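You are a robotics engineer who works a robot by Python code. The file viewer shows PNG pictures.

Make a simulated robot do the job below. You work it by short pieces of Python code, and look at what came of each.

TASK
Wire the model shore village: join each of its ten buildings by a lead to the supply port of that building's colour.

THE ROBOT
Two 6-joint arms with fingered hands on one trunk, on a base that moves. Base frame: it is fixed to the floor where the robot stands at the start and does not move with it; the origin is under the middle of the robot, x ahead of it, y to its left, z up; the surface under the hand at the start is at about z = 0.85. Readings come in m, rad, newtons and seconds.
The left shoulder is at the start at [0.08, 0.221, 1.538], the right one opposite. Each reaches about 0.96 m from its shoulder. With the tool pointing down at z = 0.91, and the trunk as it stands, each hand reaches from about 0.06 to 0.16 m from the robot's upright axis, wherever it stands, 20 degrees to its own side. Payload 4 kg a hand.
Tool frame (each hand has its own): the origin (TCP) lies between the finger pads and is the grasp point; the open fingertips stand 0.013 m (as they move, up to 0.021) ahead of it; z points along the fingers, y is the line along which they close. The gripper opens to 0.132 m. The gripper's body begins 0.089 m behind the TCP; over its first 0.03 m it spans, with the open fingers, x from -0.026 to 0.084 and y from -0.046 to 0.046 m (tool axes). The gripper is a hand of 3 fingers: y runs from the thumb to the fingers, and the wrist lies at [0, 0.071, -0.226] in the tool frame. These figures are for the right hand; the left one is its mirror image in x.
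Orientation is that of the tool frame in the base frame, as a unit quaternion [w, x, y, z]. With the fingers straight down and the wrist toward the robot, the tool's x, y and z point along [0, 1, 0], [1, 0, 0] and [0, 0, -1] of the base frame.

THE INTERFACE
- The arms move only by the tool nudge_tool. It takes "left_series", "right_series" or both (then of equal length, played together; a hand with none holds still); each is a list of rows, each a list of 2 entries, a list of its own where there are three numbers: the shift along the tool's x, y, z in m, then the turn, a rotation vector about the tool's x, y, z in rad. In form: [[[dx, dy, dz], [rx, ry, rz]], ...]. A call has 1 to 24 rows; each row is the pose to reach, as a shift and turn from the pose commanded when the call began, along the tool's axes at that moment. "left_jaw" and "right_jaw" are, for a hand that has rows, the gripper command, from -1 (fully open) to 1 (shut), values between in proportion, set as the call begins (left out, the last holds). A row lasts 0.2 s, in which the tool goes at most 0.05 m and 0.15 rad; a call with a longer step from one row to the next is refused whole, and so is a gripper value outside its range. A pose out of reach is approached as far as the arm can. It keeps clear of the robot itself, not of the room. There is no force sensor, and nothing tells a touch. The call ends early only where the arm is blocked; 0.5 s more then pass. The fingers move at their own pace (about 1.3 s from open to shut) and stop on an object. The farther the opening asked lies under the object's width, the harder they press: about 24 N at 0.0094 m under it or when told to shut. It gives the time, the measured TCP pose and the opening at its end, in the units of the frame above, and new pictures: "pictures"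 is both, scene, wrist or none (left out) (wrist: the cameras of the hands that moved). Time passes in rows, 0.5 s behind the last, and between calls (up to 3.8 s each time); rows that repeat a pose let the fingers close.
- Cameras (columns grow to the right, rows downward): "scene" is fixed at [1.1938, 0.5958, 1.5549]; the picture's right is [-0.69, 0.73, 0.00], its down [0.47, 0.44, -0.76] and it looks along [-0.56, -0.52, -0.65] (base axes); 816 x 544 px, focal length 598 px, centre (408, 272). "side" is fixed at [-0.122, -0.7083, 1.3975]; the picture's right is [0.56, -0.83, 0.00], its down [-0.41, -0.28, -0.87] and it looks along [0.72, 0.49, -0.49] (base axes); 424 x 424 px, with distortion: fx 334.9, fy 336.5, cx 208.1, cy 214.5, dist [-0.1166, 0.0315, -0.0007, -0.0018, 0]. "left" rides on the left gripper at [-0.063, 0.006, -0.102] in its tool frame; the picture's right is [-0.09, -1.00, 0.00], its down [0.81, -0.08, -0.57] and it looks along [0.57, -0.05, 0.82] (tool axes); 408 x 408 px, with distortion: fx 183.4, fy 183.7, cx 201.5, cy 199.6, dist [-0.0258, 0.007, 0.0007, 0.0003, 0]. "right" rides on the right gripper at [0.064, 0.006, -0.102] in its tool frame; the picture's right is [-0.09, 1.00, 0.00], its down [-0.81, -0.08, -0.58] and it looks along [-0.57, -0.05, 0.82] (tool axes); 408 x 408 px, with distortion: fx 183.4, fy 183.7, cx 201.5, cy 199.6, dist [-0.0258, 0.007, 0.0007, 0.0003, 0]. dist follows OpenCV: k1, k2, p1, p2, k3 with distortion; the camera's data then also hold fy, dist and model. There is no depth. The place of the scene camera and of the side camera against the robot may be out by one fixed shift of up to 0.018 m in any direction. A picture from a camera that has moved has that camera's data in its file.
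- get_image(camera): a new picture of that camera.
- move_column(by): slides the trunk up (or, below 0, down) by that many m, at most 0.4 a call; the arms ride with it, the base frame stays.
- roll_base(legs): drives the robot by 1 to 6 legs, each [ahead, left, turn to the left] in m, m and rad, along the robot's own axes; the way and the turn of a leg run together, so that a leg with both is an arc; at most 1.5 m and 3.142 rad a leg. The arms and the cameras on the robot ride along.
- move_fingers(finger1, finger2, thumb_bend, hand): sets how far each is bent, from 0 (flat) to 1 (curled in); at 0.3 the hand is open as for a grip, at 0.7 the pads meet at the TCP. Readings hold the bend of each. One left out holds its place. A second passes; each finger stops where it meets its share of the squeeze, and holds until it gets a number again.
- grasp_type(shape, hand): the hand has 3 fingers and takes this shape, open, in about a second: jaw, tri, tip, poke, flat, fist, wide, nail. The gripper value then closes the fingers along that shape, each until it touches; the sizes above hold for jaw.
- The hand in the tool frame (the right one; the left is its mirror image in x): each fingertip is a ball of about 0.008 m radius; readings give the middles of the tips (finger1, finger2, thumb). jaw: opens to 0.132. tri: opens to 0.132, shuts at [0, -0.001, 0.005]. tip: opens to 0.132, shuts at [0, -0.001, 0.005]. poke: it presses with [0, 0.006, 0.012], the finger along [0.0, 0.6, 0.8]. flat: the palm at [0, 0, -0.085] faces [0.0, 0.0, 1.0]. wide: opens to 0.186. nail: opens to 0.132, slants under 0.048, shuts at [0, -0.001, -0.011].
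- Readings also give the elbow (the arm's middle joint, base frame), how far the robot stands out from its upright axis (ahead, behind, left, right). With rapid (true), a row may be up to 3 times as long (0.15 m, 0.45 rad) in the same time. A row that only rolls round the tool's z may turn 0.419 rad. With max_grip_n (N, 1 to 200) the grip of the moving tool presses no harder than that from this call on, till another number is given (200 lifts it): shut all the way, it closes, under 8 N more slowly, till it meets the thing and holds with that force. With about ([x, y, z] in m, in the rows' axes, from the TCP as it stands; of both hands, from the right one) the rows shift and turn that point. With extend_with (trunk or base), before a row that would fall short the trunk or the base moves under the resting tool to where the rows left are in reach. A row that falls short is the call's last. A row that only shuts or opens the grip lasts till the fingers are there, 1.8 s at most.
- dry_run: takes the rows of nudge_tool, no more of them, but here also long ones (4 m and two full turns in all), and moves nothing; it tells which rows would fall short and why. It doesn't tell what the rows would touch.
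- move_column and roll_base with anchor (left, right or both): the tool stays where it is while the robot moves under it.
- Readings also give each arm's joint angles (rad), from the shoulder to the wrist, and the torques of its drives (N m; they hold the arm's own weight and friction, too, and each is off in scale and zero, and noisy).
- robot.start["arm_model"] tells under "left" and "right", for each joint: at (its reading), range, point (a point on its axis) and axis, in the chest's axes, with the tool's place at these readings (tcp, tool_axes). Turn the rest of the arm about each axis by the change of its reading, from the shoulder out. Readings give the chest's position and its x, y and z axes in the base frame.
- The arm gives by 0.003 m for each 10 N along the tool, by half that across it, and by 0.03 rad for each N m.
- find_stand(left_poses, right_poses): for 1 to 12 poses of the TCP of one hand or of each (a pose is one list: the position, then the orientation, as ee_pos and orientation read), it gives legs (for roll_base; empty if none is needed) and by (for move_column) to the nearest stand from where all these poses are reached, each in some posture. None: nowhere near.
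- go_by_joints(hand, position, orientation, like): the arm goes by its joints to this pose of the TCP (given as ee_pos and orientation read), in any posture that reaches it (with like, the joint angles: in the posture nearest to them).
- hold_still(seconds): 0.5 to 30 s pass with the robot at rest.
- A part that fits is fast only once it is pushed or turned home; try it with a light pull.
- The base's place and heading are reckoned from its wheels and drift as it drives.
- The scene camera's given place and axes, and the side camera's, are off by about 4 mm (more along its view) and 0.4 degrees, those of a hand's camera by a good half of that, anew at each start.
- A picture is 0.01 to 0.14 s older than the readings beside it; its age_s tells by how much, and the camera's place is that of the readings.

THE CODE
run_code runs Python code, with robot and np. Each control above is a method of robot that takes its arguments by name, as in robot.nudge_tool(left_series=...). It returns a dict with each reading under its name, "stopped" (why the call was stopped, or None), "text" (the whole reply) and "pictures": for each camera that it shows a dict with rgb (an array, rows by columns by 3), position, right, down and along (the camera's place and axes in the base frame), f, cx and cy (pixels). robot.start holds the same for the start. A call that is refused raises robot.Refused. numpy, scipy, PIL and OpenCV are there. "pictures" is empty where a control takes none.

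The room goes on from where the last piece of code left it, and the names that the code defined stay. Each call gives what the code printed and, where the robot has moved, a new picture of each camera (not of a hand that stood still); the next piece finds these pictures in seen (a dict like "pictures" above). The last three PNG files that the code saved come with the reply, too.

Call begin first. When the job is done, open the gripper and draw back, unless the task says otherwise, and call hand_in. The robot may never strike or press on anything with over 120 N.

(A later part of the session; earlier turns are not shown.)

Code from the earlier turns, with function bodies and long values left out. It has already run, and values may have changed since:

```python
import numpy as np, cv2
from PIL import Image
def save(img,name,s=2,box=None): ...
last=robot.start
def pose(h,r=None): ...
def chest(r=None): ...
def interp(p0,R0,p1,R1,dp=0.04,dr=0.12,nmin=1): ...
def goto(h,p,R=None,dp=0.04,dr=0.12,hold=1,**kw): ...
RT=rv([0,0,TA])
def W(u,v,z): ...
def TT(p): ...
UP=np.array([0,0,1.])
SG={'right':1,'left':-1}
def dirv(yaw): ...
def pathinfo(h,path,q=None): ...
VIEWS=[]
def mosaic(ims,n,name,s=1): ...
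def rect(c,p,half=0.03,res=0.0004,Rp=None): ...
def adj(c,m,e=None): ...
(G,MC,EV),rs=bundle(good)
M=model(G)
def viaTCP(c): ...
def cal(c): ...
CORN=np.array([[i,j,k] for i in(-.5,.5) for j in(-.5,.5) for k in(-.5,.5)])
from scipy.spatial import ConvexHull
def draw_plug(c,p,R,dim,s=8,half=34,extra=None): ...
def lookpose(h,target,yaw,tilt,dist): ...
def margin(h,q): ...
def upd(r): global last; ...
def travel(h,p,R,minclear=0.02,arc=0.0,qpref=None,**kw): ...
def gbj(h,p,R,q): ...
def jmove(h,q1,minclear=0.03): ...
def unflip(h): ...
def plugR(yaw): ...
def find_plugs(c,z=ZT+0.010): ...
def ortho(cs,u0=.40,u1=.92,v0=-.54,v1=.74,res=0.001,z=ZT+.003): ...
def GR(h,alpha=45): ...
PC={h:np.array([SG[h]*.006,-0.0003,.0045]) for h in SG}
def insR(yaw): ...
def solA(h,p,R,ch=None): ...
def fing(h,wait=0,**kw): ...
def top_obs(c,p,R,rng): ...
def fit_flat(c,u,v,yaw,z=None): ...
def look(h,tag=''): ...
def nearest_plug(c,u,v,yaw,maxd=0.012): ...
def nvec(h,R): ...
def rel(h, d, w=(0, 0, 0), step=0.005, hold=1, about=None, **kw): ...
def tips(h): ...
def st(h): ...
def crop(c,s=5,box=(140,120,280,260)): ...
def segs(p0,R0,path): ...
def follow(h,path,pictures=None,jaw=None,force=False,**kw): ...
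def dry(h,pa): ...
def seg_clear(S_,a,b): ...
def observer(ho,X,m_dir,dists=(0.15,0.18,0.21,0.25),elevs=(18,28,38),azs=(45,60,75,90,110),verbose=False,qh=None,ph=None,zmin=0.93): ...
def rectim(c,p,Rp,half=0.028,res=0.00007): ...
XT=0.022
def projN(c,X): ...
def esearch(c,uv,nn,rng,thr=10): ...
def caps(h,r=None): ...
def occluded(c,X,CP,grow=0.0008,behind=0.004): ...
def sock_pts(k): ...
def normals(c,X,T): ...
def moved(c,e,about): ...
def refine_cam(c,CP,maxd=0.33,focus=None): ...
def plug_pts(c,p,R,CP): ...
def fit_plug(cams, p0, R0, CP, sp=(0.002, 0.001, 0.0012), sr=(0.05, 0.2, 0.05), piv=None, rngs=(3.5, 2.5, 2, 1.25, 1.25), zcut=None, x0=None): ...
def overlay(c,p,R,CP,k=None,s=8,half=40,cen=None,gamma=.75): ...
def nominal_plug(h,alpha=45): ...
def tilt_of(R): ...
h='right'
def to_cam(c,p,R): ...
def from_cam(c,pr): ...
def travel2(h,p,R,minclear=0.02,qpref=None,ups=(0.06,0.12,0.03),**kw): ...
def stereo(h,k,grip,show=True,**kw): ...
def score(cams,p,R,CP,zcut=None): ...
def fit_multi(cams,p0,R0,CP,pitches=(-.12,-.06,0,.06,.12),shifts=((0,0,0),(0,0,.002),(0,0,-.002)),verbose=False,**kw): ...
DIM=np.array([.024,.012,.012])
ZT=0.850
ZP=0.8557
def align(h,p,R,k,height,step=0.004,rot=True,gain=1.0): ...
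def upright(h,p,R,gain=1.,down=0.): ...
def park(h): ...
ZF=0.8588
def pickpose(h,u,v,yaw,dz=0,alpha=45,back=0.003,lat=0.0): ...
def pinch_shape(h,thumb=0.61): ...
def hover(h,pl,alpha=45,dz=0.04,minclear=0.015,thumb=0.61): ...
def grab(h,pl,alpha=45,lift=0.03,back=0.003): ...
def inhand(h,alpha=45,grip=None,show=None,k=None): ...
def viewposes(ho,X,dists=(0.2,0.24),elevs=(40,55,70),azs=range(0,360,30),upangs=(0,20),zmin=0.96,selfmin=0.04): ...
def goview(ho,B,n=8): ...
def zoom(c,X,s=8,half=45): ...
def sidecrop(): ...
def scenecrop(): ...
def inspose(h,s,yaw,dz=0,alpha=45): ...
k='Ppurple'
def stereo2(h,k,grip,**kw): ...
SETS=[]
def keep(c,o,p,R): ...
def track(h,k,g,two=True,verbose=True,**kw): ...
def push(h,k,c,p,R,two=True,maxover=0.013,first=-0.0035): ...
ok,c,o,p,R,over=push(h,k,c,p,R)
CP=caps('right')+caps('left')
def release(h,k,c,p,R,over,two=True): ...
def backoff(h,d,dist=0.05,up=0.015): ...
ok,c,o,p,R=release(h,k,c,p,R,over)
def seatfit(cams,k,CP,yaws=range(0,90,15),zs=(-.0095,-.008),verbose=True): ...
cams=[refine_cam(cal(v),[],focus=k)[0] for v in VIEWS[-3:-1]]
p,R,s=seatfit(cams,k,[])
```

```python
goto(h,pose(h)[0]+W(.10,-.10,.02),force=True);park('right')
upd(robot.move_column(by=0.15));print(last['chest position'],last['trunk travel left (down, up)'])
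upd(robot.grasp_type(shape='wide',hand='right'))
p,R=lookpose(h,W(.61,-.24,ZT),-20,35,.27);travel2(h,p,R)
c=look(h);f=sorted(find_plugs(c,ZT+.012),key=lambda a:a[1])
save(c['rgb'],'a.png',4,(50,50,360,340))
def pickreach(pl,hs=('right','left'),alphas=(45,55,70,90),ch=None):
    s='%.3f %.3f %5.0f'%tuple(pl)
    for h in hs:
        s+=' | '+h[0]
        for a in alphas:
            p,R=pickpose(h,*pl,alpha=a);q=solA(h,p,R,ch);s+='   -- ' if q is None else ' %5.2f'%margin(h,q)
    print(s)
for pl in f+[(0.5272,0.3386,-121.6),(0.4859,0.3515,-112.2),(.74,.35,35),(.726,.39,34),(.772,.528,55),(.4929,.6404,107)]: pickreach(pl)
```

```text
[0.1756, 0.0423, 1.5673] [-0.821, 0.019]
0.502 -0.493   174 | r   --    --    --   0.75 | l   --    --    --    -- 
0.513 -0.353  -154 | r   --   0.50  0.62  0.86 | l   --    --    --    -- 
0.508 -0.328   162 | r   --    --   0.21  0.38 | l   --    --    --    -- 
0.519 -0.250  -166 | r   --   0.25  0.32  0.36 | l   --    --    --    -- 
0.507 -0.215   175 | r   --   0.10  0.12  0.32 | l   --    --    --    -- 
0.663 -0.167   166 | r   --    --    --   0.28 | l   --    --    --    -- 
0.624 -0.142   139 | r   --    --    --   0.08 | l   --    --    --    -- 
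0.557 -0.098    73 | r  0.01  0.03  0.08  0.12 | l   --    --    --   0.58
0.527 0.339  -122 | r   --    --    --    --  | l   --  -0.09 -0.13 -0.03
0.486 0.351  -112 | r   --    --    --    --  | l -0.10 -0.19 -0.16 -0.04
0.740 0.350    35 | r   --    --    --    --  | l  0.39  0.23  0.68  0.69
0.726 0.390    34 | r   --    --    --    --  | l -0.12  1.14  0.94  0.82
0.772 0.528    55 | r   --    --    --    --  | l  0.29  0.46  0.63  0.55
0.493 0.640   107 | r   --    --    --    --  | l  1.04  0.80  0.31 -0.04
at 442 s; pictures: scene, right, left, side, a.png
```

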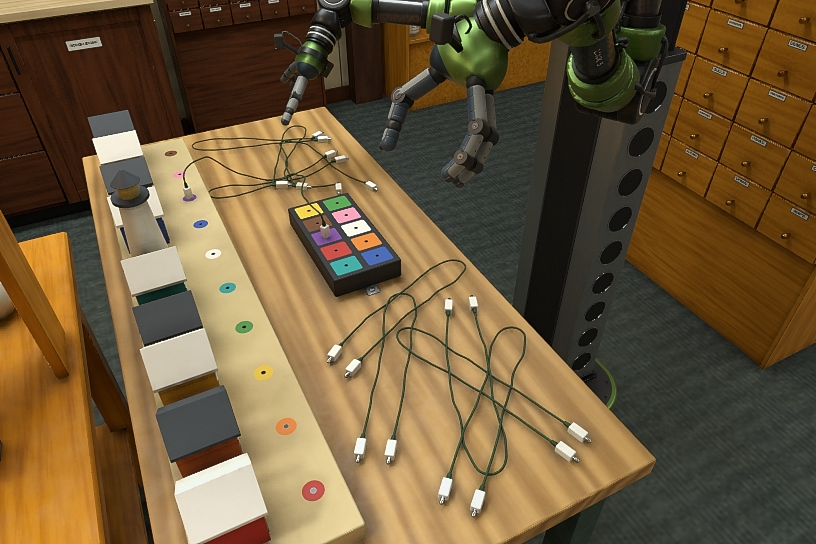

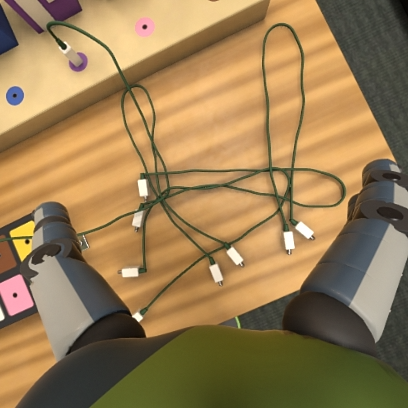

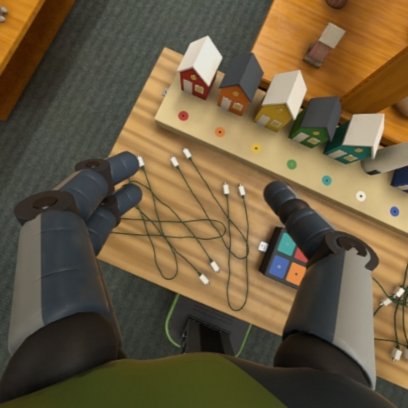

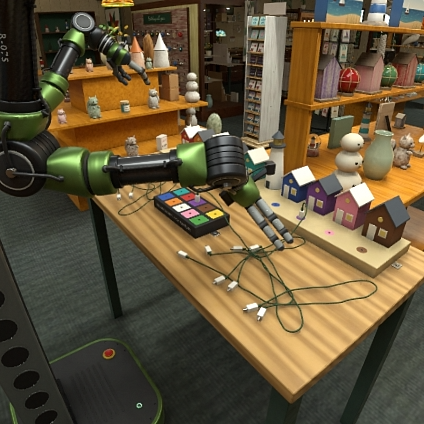

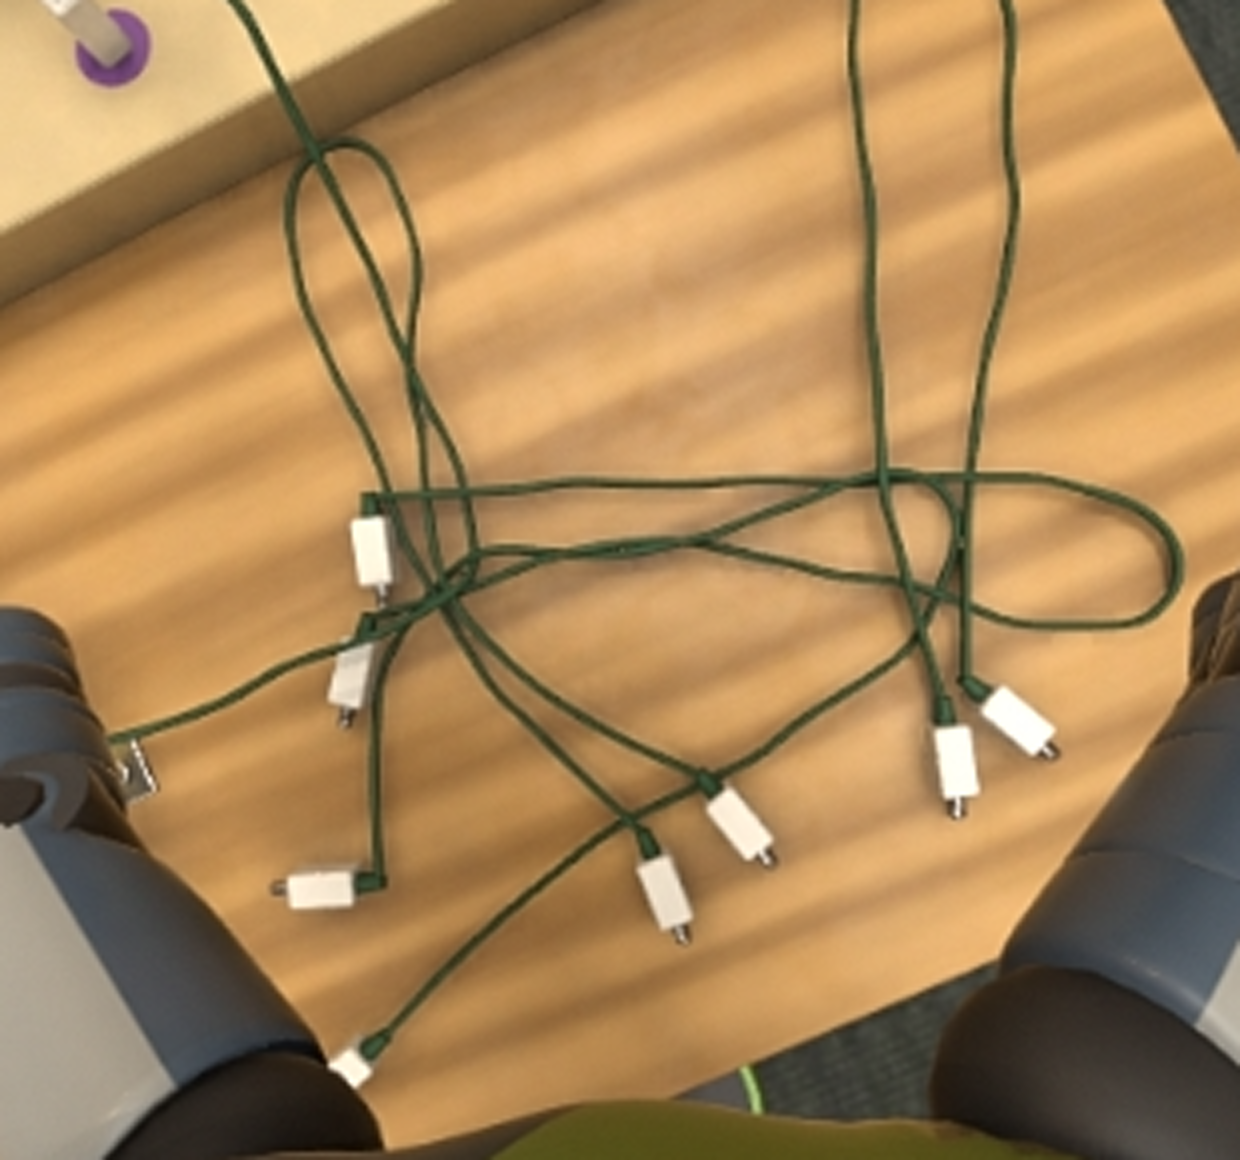

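```python
c0,Rc0=chest()
def chz(z): return (np.array([c0[0],c0[1],z]),Rc0)
yaws=list(range(-200,160,20));print(' '*22+''.join('%6d'%y for y in yaws))
for pos in((.51,-.34),(.51,-.2),(.66,-.2),(.72,-.36)):
    for z in(1.42,1.50,1.575):
        for a in(45,90):
            s=''
            for y in yaws:
                p,R=pickpose('right',*pos,y,alpha=a);q=solA('right',p,R,chz(z));s+='    --' if q is None else '%6.2f'%margin('right',q)
            print('%-14s%.2f %2d'%(pos,z,a),s)
```

```text
-200  -180  -160  -140  -120  -100   -80   -60   -40   -20     0    20    40    60    80   100   120   140
(0.51, -0.34) 1.42 45  -0.22 -0.07  0.11  0.33  0.37  0.31  0.12 -0.46 -0.97 -0.75 -0.16 -0.13 -0.36 -0.52 -0.58 -0.54 -0.44 -0.34
(0.51, -0.34) 1.42 90   0.03  0.22  0.43  0.27  0.17 -0.09  0.06  0.09  0.20  0.25  0.04 -0.15 -0.31 -0.42 -0.45 -0.41 -0.30 -0.15
(0.51, -0.34) 1.50 45     --  0.13  0.24  0.42  0.67  0.33  0.16 -0.33 -0.76 -0.53  0.04 -0.01 -0.20 -0.28 -0.14    --    --    --
(0.51, -0.34) 1.50 90   0.21  0.41  0.61  0.27  0.17 -0.08  0.05  0.09  0.19  0.34  0.22  0.04 -0.10 -0.19 -0.22 -0.18 -0.09  0.04
(0.51, -0.34) 1.57 45     --    --    --  0.54  0.74  0.36  0.24 -0.14 -0.44 -0.17  0.37  0.15  0.08    --    --    --    --    --
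(0.51, -0.34) 1.57 90   0.40  0.58  0.79  0.34  0.25 -0.06  0.15  0.20  0.30  0.61  0.41  0.24  0.12  0.04  0.02  0.05  0.13  0.24
(0.51, -0.2)  1.42 45  -0.47 -0.33 -0.17  0.01  0.22  0.45  0.66  0.56  0.12 -0.96 -1.09 -0.59 -0.21 -0.42 -0.59 -0.67 -0.67 -0.59
(0.51, -0.2)  1.42 90  -0.20 -0.02  0.18  0.34  0.31  0.24 -0.02  0.02 -0.05 -0.04  0.04  0.04 -0.16 -0.32 -0.43 -0.47 -0.44 -0.34
(0.51, -0.2)  1.50 45  -0.20 -0.13 -0.02  0.13  0.31  0.48  0.78  0.64  0.50 -0.78 -0.87 -0.40 -0.08 -0.27 -0.38 -0.41 -0.36 -0.28
(0.51, -0.2)  1.50 90   0.00  0.17  0.35  0.34  0.31  0.24  0.00  0.02 -0.04 -0.03  0.04  0.15  0.04 -0.11 -0.21 -0.24 -0.22 -0.13
(0.51, -0.2)  1.57 45     --    --    --  0.30  0.42  0.61  0.60  0.75  0.23 -0.54 -0.54 -0.06  0.07 -0.06 -0.06    --    --    --
(0.51, -0.2)  1.57 90   0.20  0.35  0.36  0.35  0.32  0.26  0.04  0.08  0.03  0.04  0.12  0.22  0.23  0.10  0.01 -0.02  0.01  0.08
(0.66, -0.2)  1.42 45     --    --    --  0.16  0.35  0.60  0.53  0.31  0.21  0.11  0.03  0.30  0.08 -0.18 -0.34 -0.30    --    --
(0.66, -0.2)  1.42 90  -0.15  0.02  0.20  0.40  0.58  0.46  0.06  0.10  0.51  0.57  0.37  0.16 -0.03 -0.19 -0.31 -0.37 -0.36 -0.28
(0.66, -0.2)  1.50 45     --    --    --    --  0.48  0.68  0.80  0.41  0.20  0.17  0.14  0.52  0.19 -0.01    --    --    --    --
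(0.66, -0.2)  1.50 90   0.06  0.21  0.39  0.58  0.78  0.56  0.10  0.13  0.60  0.77  0.56  0.35  0.16  0.02 -0.08 -0.13 -0.11 -0.05
(0.66, -0.2)  1.57 45     --    --    --    --    --    --  0.82  1.06  0.31  0.27  0.34  0.60  0.35    --    --    --    --    --
(0.66, -0.2)  1.57 90   0.31  0.43  0.59  0.77  0.97  0.68  0.15  0.19  0.73  0.96  0.74  0.54  0.37  0.25  0.19  0.16  0.18  0.23
(0.72, -0.36) 1.42 45     --    --    --    --  0.68  0.61  0.33  0.10  0.94  0.99  0.63  0.28  0.04    --    --    --    --    --
(0.72, -0.36) 1.42 90   0.15  0.30  0.47  0.65  0.55  0.15  0.01  0.43  0.70  0.51  0.32  0.15  0.00 -0.09 -0.13 -0.12 -0.07  0.02
(0.72, -0.36) 1.50 45     --    --    --    --    --  0.72  0.73  0.30  1.12  1.15  0.71  0.40    --    --    --    --    --    --
(0.72, -0.36) 1.50 90   0.44  0.53  0.68  0.86  0.67  0.21  0.03  0.53  0.91  0.71  0.53  0.37  0.29    --    --    --    --    --
(0.72, -0.36) 1.57 45     --    --    --    --    --    --  0.50  0.39  0.85  0.81  0.48    --    --    --    --    --    --    --
(0.72, -0.36) 1.57 90     --    --    --  0.50  0.69  0.32  0.07  0.69  0.74  0.59    --    --    --    --    --    --    --    --
at 442 s; pictures: none, as the robot has not moved
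```

```python
goto(h,pose(h)[0]+UP*.06,force=True)
upd(robot.move_column(by=-0.06))
ims=[]
for X,y_ in((W(.575,-.37,ZT),-80),(W(.63,-.20,ZT),-80)):
    p,R=lookpose(h,X,y_,35,.145);travel2(h,p,R,minclear=.015);c=look(h);ims.append(zoom(c,X,5,85))
mosaic(ims,2,'a.png')
```

```text
at 451 s; pictures: scene, right, left, side, a.png
```

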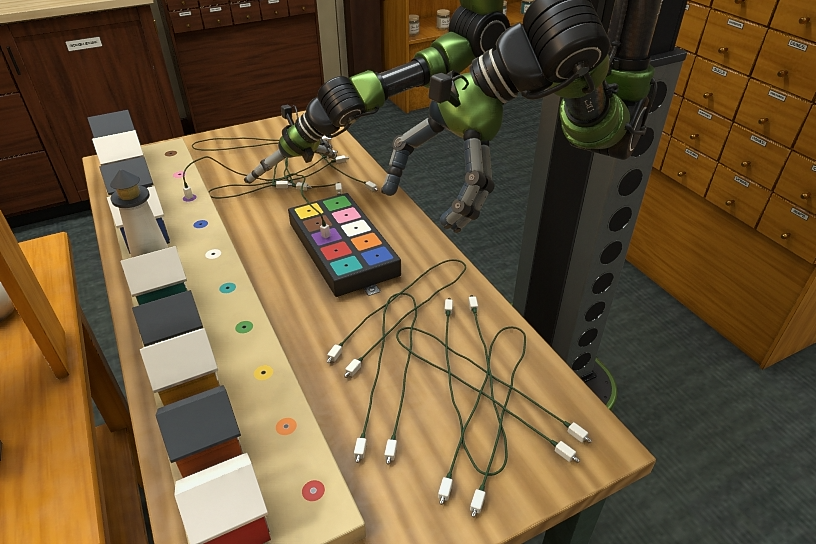

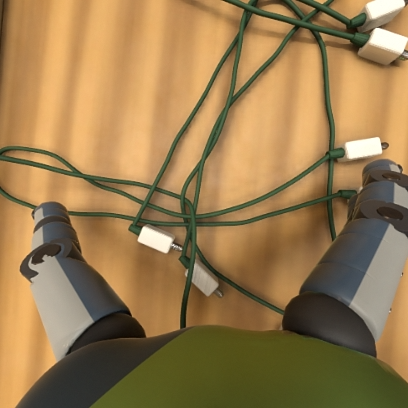

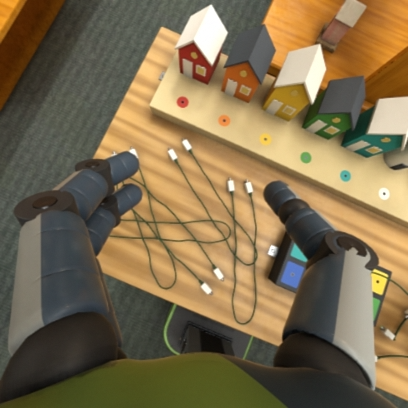

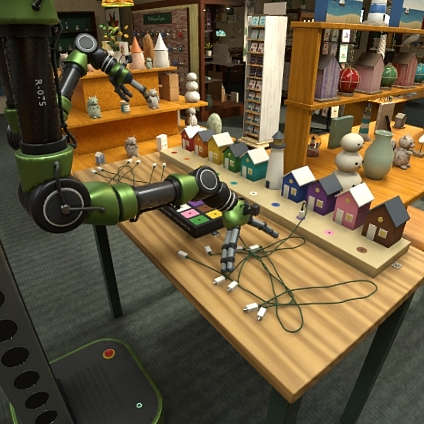

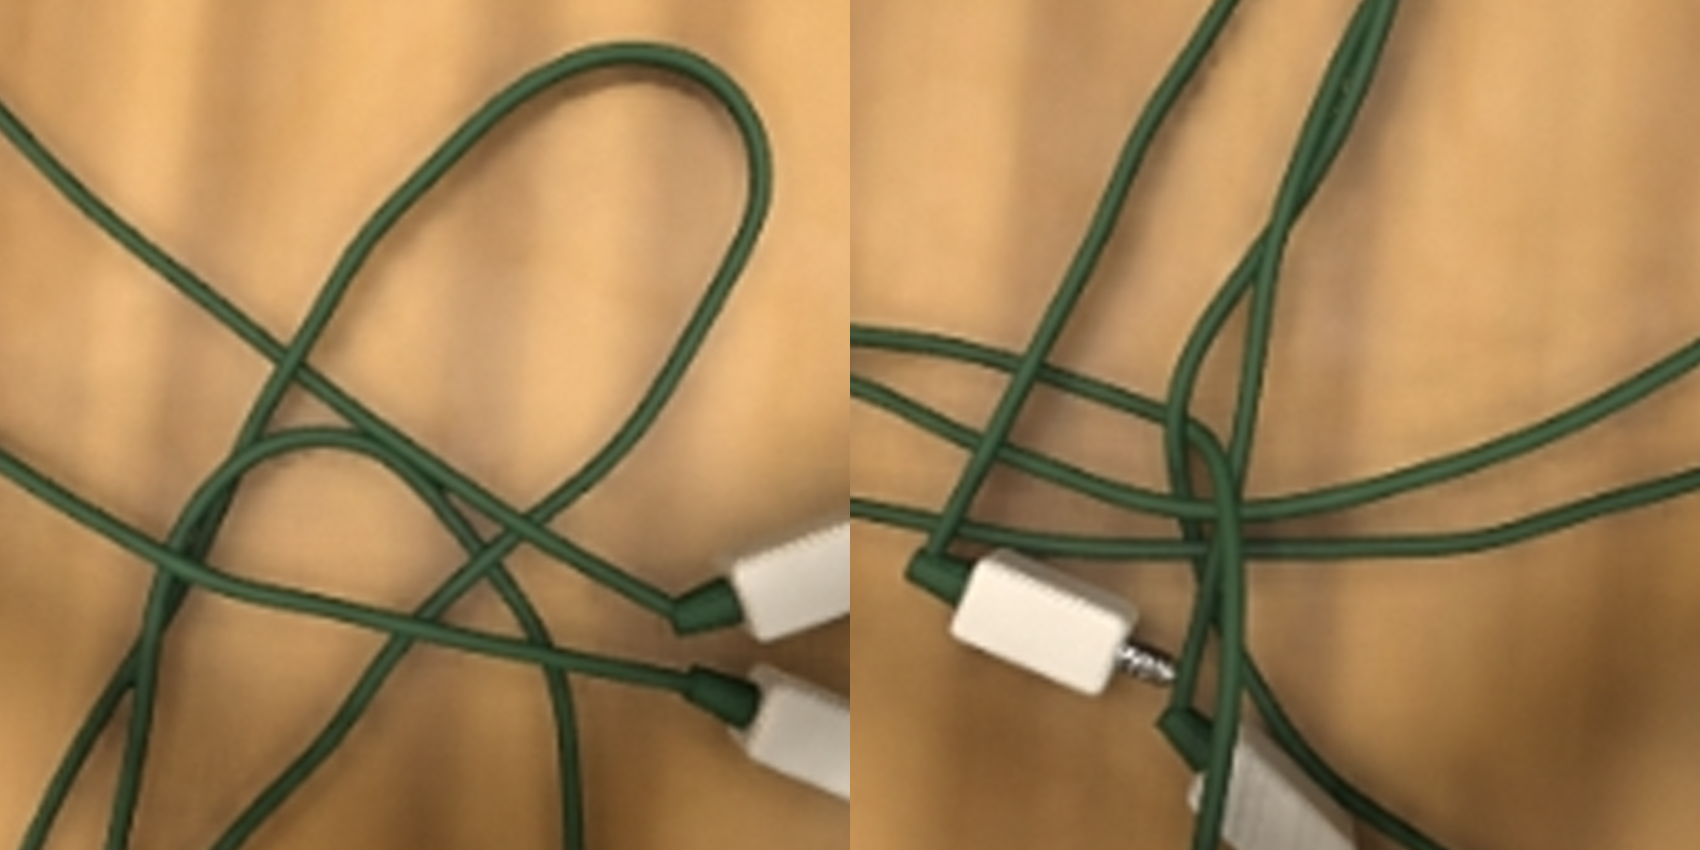

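```python
X=W(.51,-.34,ZT);p,R=lookpose(h,X,-110,35,.16);rel(h,UP*.03,step=.03);travel2(h,p,R,minclear=.015);c=look(h)
f=[fit_flat(c,*a)[0] for a in find_plugs(c,ZT+.012)];print(np.array(f))
def topim(c,cen,half=.08,res=.0002,marks=()):
    im,U,V=rect(c,W(cen[0],cen[1],ZT+.009),half,res);im=im.copy();n=im.shape[0]//2
    f=lambda u,v:(int(n-(v-cen[1])/res),int(n-(u-cen[0])/res))
    for u in np.arange(np.ceil((cen[0]-half)/.02)*.02,cen[0]+half,.02): cv2.putText(im,'%.2f'%u,(2,f(u,0)[1]+4),0,.45,(0,0,255),1);cv2.line(im,(40,f(u,0)[1]),(52,f(u,0)[1]),(0,0,255),1)
    for v in np.arange(np.ceil((cen[1]-half)/.02)*.02,cen[1]+half,.02): cv2.putText(im,'%.2f'%v,(f(0,v)[0]-20,12),0,.45,(0,0,255),1);cv2.line(im,(f(0,v)[0],16),(f(0,v)[0],28),(0,0,255),1)
    for u,v,r in marks: cv2.circle(im,f(u,v),int(r/res),(255,0,0),1)
    return im
pl=min(f,key=lambda a:np.hypot(a[0]-.508,a[1]+.328));n_=dirv(pl[2]+90)@RT
Image.fromarray(topim(c,(.52,-.33),marks=[(pl[0]+s*.0155*n_[0],pl[1]+s*.0155*n_[1],.008) for s in(1,-1)])).save('a.png')
```

```text
[[   0.513    -0.3538 -154.5542]
 [   0.508    -0.3282  163.4661]
 [   0.5188   -0.2484 -165.3353]]
at 454 s; pictures: scene, right, side, a.png
```

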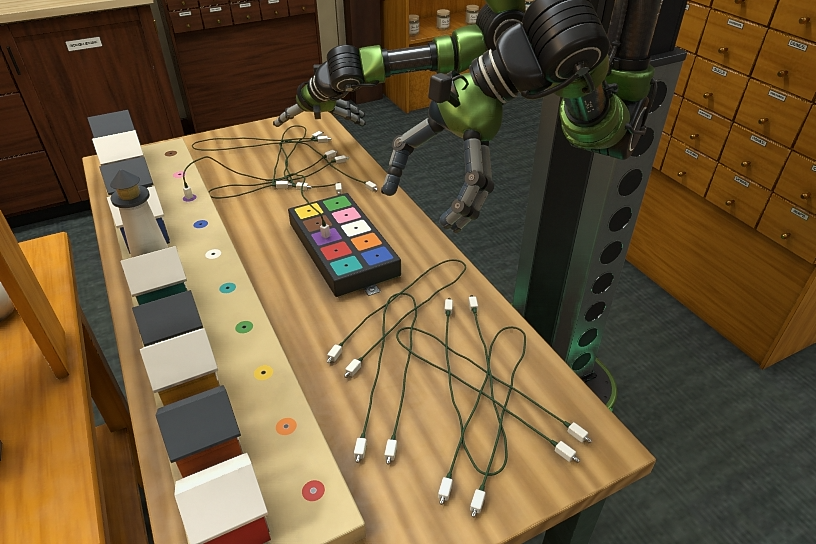

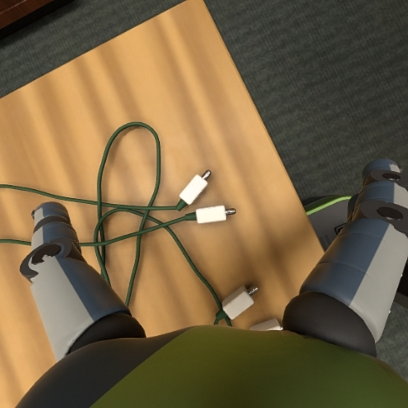

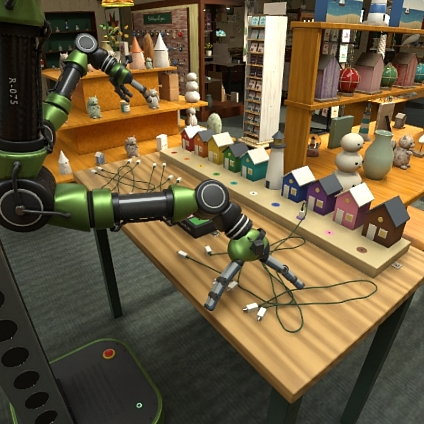

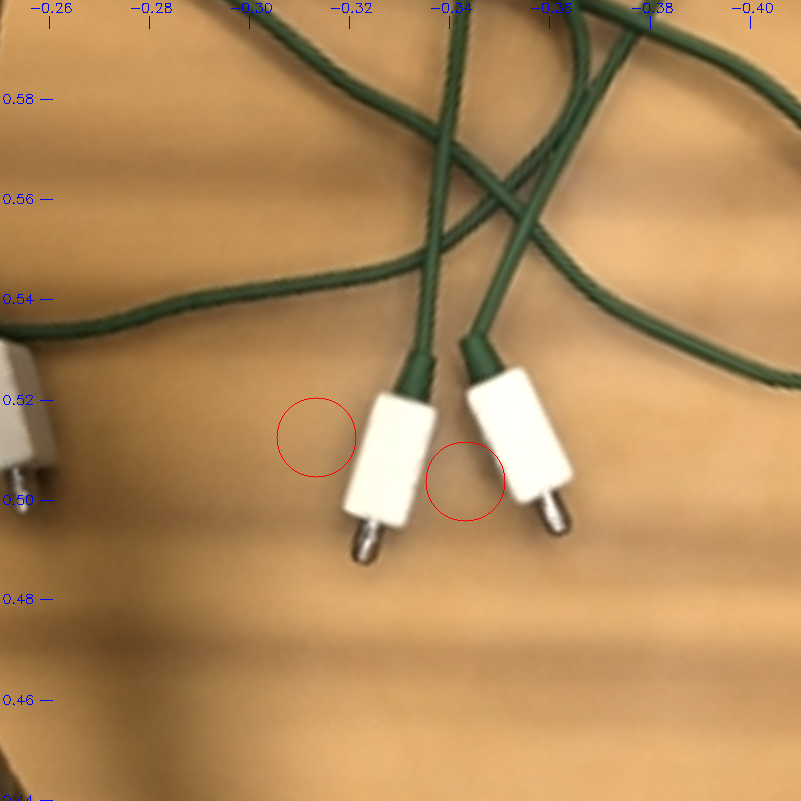

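```python
def pickpose(h,u,v,yaw,dz=0,alpha=45,back=0.003,lat=0.0,pre=0.0):
    R=plugR(yaw+SG[h]*pre)@GR(h,alpha).T;n=nvec(h,R);n[2]=0
    return W(u,v,ZF+dz)-dirv(yaw)*back-R@PC[h]+n*lat,R
def feas(h,pl,alpha,dzs=(0,0.04),ch=None,pre=0):
    m=9
    for dz in dzs:
        p,R=pickpose(h,*pl,dz=dz,alpha=alpha,pre=pre);q=solA(h,p,R,ch)
        if q is None: return -9
        m=min(m,margin(h,q),(abs(q[5])-0.12)*2)
    return m
def hover(h,pl,alpha=45,dz=0.04,minclear=0.015,thumb=0.61,pre=4,lat=.003,back=.003):
    pinch_shape(h,thumb);p,R=pickpose(h,*pl,dz=dz,alpha=alpha,lat=lat,pre=pre,back=back);travel2(h,p,R,minclear=minclear,qpref=solA(h,p,R))
    pl=np.array(pl,float)
    if alpha<60 and thumb<.64:
        c=look(h);pl,n,e=fit_flat(c,*nearest_plug(c,*pl,maxd=0.015));print('hover fit',pl,n,round(e,2))
    p,R=pickpose(h,*pl,dz=0.015,alpha=alpha,lat=lat,pre=pre,back=back);goto(h,p,R,dp=0.012)
    c=look(h);pl2,n,e=fit_flat(c,*pl);print('near fit',pl2,n,round(e,2))
    if n>=22 and e<.35: pl=pl2
    return pl,n,e,draw_plug(c,W(pl2[0],pl2[1],ZP),plugR(pl2[2]),DIM,4,70)
def grab(h,pl,alpha=45,lift=0.03,back=0.003,pre=4,lat=.003,zoff=0.0):
    p,R=pickpose(h,*pl,dz=0.003+zoff,alpha=alpha,lat=lat,back=back,pre=pre);goto(h,p,R,dp=0.006)
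    c=look(h);pl2,n,e=fit_flat(c,*pl)
    if n>22 and e<.35 and np.hypot(*(pl2-pl)[:2])<.004: pl=pl2
    else: print('fit doubt',pl2,n,e)
    tp,tR=pose(h);tpc=c['position']-(adj(viaTCP(c),MC[h])['position']-tp)
    p,R=pickpose(h,*pl,dz=-0.0003+zoff,alpha=alpha,lat=.0003,back=back,pre=pre);rel(h,p-tpc,step=.002)
    fing(h,thumb_bend=0.665);r=fing(h,finger1=0.78,thumb_bend=0.78,wait=.5)
    rel(h,UP*lift,step=.008);print('grip',last[h+'_fingertips'][0],last[h+'_fingertips'][2],last[h+'_grip_width'])
    return pl
def held(h): return 0.006<last[h+'_grip_width']<0.014
def carry(h,pts,alpha,dz,dp=.02):
    # pts: plug poses (u,v,yaw) with unwrapped yaw, carried flat at height dz
    p0,R0=pose(h);path=[];cur=(p0,R0)
    for pt in pts:
        p,R=pickpose(h,*pt[:3],dz=pt[3] if len(pt)>3 else dz,alpha=alpha,back=0);path+=interp(*cur,p,R,dp,.1);cur=(p,R)
    i=pathinfo(h,path)
    if i['margin']<.03 or i['err']>2e-3 or i['jump']>.6 or i['self']<.015: raise RuntimeError(str(i))
    return follow(h,path+[path[-1]],force=True)
def setdown(h,pl,alpha,lift=0.04):
    p,R=pickpose(h,*pl,dz=0.0005,alpha=alpha,back=0);goto(h,p,R,dp=.006)
    tb=last[h+'_bend'][2];fing(h,finger1=0.645,thumb_bend=0.64);rel(h,UP*lift,step=.01)
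pl=np.array([0.508,-0.3282,163.5]);new=(0.50,-0.295,225)
print([(a,round(feas(h,pl,a),2),round(feas(h,new,a),2)) for a in(45,55,65,75,85,95)])
```

```text
[(45, -9, 0.34), (55, -0.1, 0.41), (65, -0.06, np.float64(0.36)), (75, 0.0, np.float64(0.3)), (85, 0.1, np.float64(0.2)), (95, 0.22, np.float64(0.07))]
at 454 s; pictures: none, as the robot has not moved
```

```python
def trunk(z,anchor=None):
    by=z-last['chest position'][2]
    if abs(by)>.005:
        by=min(by,last['trunk travel left (down, up)'][1]-.002)
        upd(robot.move_column(by=float(by),**({'anchor':anchor} if anchor else {})))
trunk(1.57)
print([(a,round(feas(h,pl,a),2),round(feas(h,new,a),2)) for a in(55,65,75,85,95)])
al=85
pl,n,e,im=hover(h,pl,alpha=al,thumb=0.635,pre=0,lat=.0025,back=0)
print(last[h+'_fingertips']);T_=tips(h);print(T_)
c=look(h);mosaic([im,cv2.resize(topim(c,(.52,-.33),marks=[(t[0],t[1],.008) for t in T_]),(560,560))],2,'a.png')
```

```text
[(55, -9, 0.5), (65, 0.1, 0.6), (75, 0.15, np.float64(0.32)), (85, 0.24, np.float64(0.23)), (95, 0.37, np.float64(0.11))]
near fit [  0.5097  -0.3282 163.2029] 38 0.15
[[0.0119, 0.0112, 0.0048], [-0.012, -0.0216, -0.044], [-0.0005, -0.0212, 0.004]]
[[ 0.5128 -0.3135  0.8745]
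 [ 0.5106 -0.3567  0.921 ]
 [ 0.499  -0.3453  0.8743]]
at 472 s; pictures: scene, right, left, side, a.png
```

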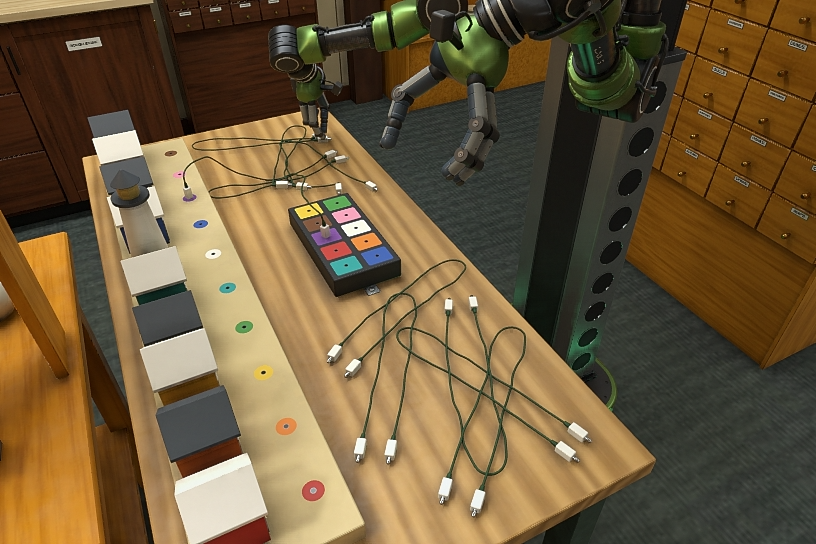

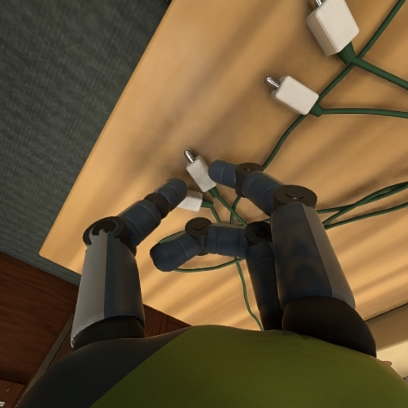

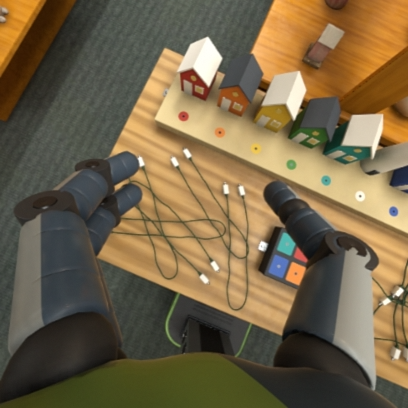

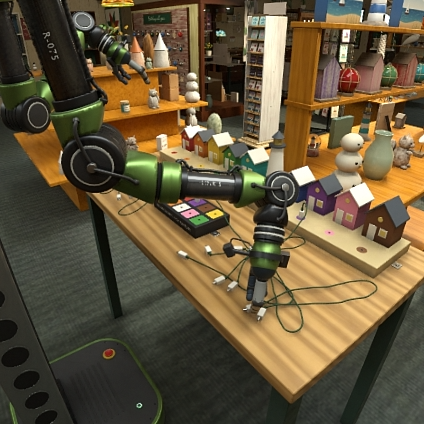

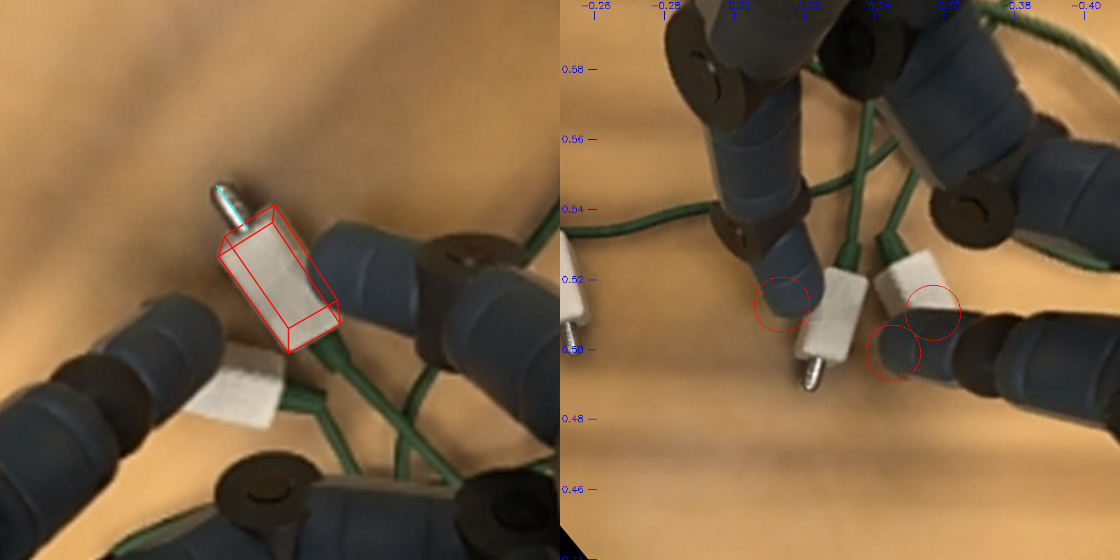

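```python
grab(h,pl,alpha=al,lift=.02,back=0,pre=0,lat=.0025,zoff=.0005)
i1=crop(look(h),4)
assert held(h)
carry(h,[(0.505,-0.31,195),new],al,0.02);setdown(h,new,al)
c=look(h);f=find_plugs(c,ZT+.012);print(np.array(f));mosaic([i1,crop(c,4)],2,'a.png')
```

```text
grip [0.0117, 0.0088, 0.0044] [-0.0004, -0.0131, 0.0037] 0.0099
[[   0.5135   -0.3555 -145.7394]
 [   0.4982   -0.2915 -158.6549]
 [   0.5564   -0.0969   71.6661]]
at 485 s; pictures: scene, right, side, a.png
```

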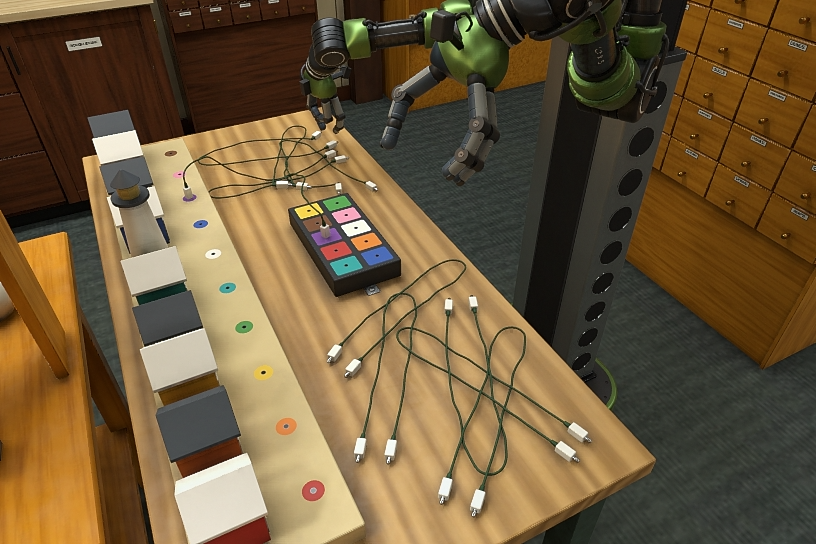

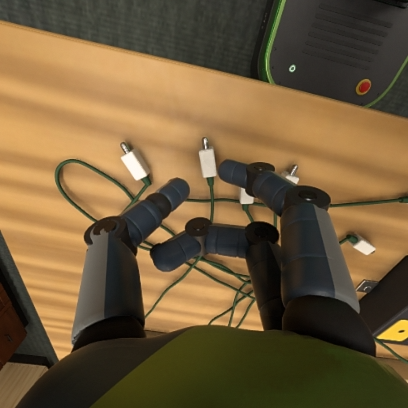

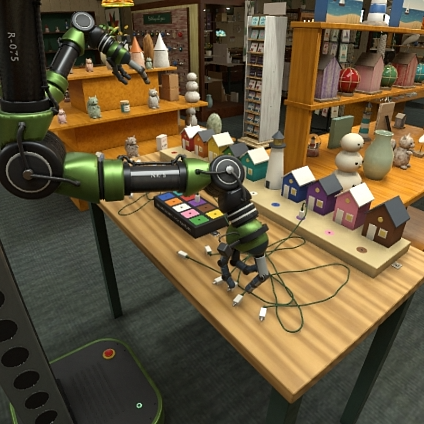

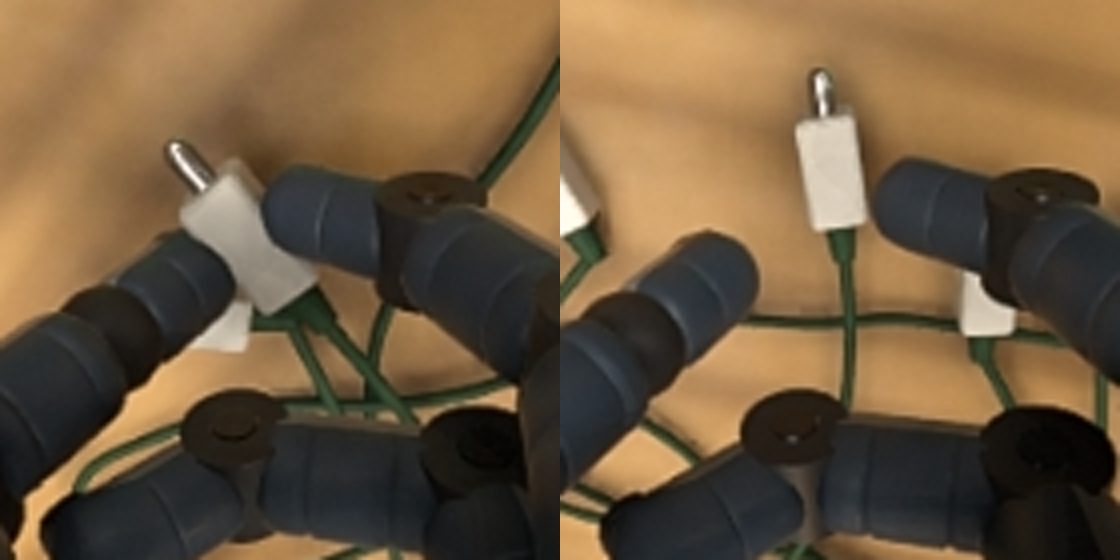

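```python
pl=fit_flat(c,0.4982,-0.2915,-158.7)[0];print(pl)
def scan(h,pl,zs=(1.42,1.48,1.52,1.55,1.58),als=(45,50,55,60,70,85),pre=4):
    for z in zs: print(z,[round(float(feas(h,pl,a,ch=chz(z),pre=pre)),2) for a in als])
scan(h,pl)
```

```text
[   0.499    -0.2911 -158.6984]
1.42 [0.02, 0.04, 0.06, 0.08, 0.14, 0.26]
1.48 [0.09, 0.11, 0.14, 0.17, 0.25, 0.3]
1.52 [0.14, 0.17, 0.2, 0.24, 0.32, 0.3]
1.55 [0.2, 0.22, 0.25, 0.29, 0.38, 0.31]
1.58 [-9.0, 0.28, 0.31, 0.35, 0.44, 0.33]
at 485 s; pictures: none, as the robot has not moved
```

```python
SH=dict(L=.024,Wd=.012,rc=.0012,rp=.0026,xt=.022,b0=.0039,b1=.0026)
def plug_pts(c,p,R,CP,lab=False):
    o=R.T@(c['position']-p);X=[];T=[];w=[];L=[];O=[];hd=np.array([SH['L'],SH['Wd'],SH['Wd']])/2;rc=SH['rc'];RP=SH['rp'];E=np.eye(3)
    for ax in range(3):
        a,b=[i for i in range(3) if i!=ax]
        for sa in(1,-1):
            for sb in(1,-1):
                va=(sa*o[a]-hd[a])/np.linalg.norm(o);vb=(sb*o[b]-hd[b])/np.linalg.norm(o)
                if va<=0 and vb<=0: continue
                interior=va>0 and vb>0
                if interior and min(va,vb)<0.16: continue
                x0=sa*(hd[a]-rc)*E[a]+sb*(hd[b]-rc)*E[b];dg=(sa*E[a]+sb*E[b])/2**.5
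                if interior: nn=dg
                else:
                    nn=np.cross(E[ax],o-x0);nn/=np.linalg.norm(nn);nn*=np.sign(nn@dg)
                for t in np.arange(-hd[ax]+.002,hd[ax]-.0015,.0009):
                    X.append(x0+rc*nn+E[ax]*t);T.append(E[ax]);w.append(.5 if interior else 1);O.append(nn)
                    L.append('int' if interior else ('side' if ax==0 else 'front' if (x0[0]>0) else 'rear'))
    nb=len(X);ex=E[0];side=np.cross(ex,o);side/=np.linalg.norm(side)
    for s in(1,-1):
        for t in np.arange(.013,SH['xt']-RP,.0008): X.append(ex*t+s*side*RP);T.append(ex);w.append(1);L.append('pin');O.append(s*side)
        for t in np.arange(.013,.0225,.0009): X.append(-ex*t+s*side*(SH['b0']+(t-.012)*(SH['b1']-SH['b0'])/.011));T.append(ex+s*side*.118);w.append(1);L.append('b0' if t<.0175 else 'b1');O.append(s*side)
    cs_=ex*(SH['xt']-RP);vd=(cs_-o)/np.linalg.norm(cs_-o);fw=ex-vd*(ex@vd);fw/=np.linalg.norm(fw)
    for a in np.linspace(-1.4,1.4,11): d=np.cos(a)*fw+np.sin(a)*side;X.append(cs_+RP*d);T.append(-np.sin(a)*fw+np.cos(a)*side);w.append(1.3);L.append('tip' if abs(a)<.9 else 'pin');O.append(d)
    X=np.array(X);T=np.array(T);w=np.array(w);XW=p+X@R.T;m=~occluded(c,XW,CP,.0009,.006)
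    own=[(p+R[:,0]*.014,p+R[:,0]*.0194,RP),(p-R[:,0]*.0155,p-R[:,0]*.022,.0036),(p-R[:,0]*.022,p-R[:,0]*.035,.002)]
    m[:nb]&=~occluded(c,XW[:nb],own,.0006,.012 )
    hv=ConvexHull(projN(c,p+(CORN*(2*hd-.0005))@R.T));uv=projN(c,XW[nb:]);m[nb:]&=(uv@hv.equations[:,:2].T+hv.equations[:,2]).max(1)>1.2
    return (X[m],T[m],w[m],np.array(L)[m],np.array(O)[m]) if lab else (X[m],T[m],w[m])
# add the first purple stereo pair
vv=[v for v in VIEWS if 304<v['t']<310.5];print([(v['hand'],v['t']) for v in vv])
def classres(cams,p,R,CP,acc):
    for c in cams:
        X,T,w,L,O=plug_pts(c,p,R,CP,True);XW=p+X@R.T;uv,nn=normals(c,XW,T@R.T);U,ok,g=esearch(c,uv,nn,1.5,9)
        do=((projN(c,XW+O@R.T*.001)-uv)*nn).sum(1);d=((U-uv)*nn).sum(1)/np.where(np.abs(do)>.3,do,np.nan)
        for l,x,k_ in zip(L,d,ok):
            if k_ and np.isfinite(x): acc.setdefault(l,[]).append(x)
for it in range(4):
    acc={}
    for j,(c,o,p,R,CP,hh) in enumerate(SETS):
        p,R,inf=fit_plug([c,o],p,R,CP,sp=(.002,.002,.002),sr=(.1,.1,.1),rngs=(1.5,1.25,1.25));SETS[j]=(c,o,p,R,CP,hh);classres([c,o],p,R,CP,acc)
    m={l:float(np.median(v))/1000 for l,v in acc.items()};print({l:(round(x*1000,2),len(acc[l])) for l,x in m.items()},round(inf['rms'],3))
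    SH['Wd']+=1.6*m['side'];SH['L']+=.8*(m.get('front',0)+m.get('rear',0));SH['rp']+=m['pin'];SH['xt']+=m['tip']*.8;SH['b0']+=m['b0'];SH['b1']+=m['b1']
print(SH)
for c,o,p,R,CP,hh in SETS:
    a=fit_plug([c],p,R,CP,sp=(.003,.003,.01),sr=(.1,.3,.1),rngs=(1.5,1.25,1.25));print('free single view',a[2]['x'],R.T@(a[0]+a[1][:,0]*XT-p-R[:,0]*XT)*1000)
```

```text
[('right', 304.8), ('left', 304.8), ('right', 310.0), ('left', 310.0)]
{np.str_('side'): (0.15, 116), np.str_('front'): (0.27, 75), np.str_('rear'): (0.27, 76), np.str_('pin'): (0.01, 100), np.str_('b0'): (-0.04, 59), np.str_('b1'): (-0.11, 51), np.str_('tip'): (-0.05, 42), np.str_('int'): (0.42, 98)} 0.377
{np.str_('side'): (0.12, 126), np.str_('front'): (0.14, 73), np.str_('rear'): (0.15, 75), np.str_('pin'): (-0.01, 87), np.str_('b0'): (0.0, 51), np.str_('b1'): (-0.03, 49), np.str_('tip'): (-0.03, 42), np.str_('int'): (0.32, 102)} 0.285
{np.str_('side'): (0.06, 122), np.str_('front'): (0.02, 73), np.str_('rear'): (0.05, 73), np.str_('pin'): (0.0, 86), np.str_('b0'): (-0.0, 52), np.str_('b1'): (-0.0, 51), np.str_('tip'): (-0.03, 42), np.str_('int'): (0.17, 102)} 0.266
{np.str_('side'): (0.02, 122), np.str_('front'): (-0.03, 85), np.str_('rear'): (0.02, 79), np.str_('pin'): (-0.0, 86), np.str_('b0'): (-0.0, 52), np.str_('b1'): (0.01, 50), np.str_('tip'): (-0.02, 42), np.str_('int'): (0.07, 80)} 0.264
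{'L': 0.024715261941795595, 'Wd': 0.012558791259884208, 'rc': 0.0012, 'rp': 0.0025967882200273527, 'xt': 0.02190474948821993, 'b0': 0.0038512451690744264, 'b1': 0.0024678220387633573}
free single view [-0.0003 -0.0001  0.0003  0.0097 -0.031  -0.0044] [-0.2071 -0.1298  1.0241]
free single view [-0.0001  0.      0.     -0.0022 -0.0063 -0.0015] [-0.1087 -0.0337  0.156 ]
free single view [-0.0001  0.     -0.0003  0.0167 -0.0031 -0.002 ] [-0.0426  0.0103 -0.2528]
at 485 s; pictures: none, as the robot has not moved
```

```python
XT=0.0219
rel(h,UP*.03,step=.02);trunk(1.55)
pl,n,e,im=hover(h,pl)
assert n>25 and e<.3
grab(h,pl);assert held(h)
c,p,R,inf=inhand(h);GRIP=to_cam(c,p,R);mosaic([im,overlay(c,p,R,caps(h),None,7,40,cen=p)],2,'a.png')
```

```text
hover fit [   0.4995   -0.2921 -159.7462] 31 0.09
near fit [   0.4995   -0.2918 -159.702 ] 38 0.13
grip [0.0124, 0.0124, 0.0043] [-0.0001, -0.0091, 0.0029] 0.0099
inhand [ 0.0001  0.0004 -0.0007 -0.0403 -0.0268 -0.0993] score 0.76 [102] tilt [-53.4817 -20.4977]
at 500 s; pictures: scene, right, left, side, a.png
```

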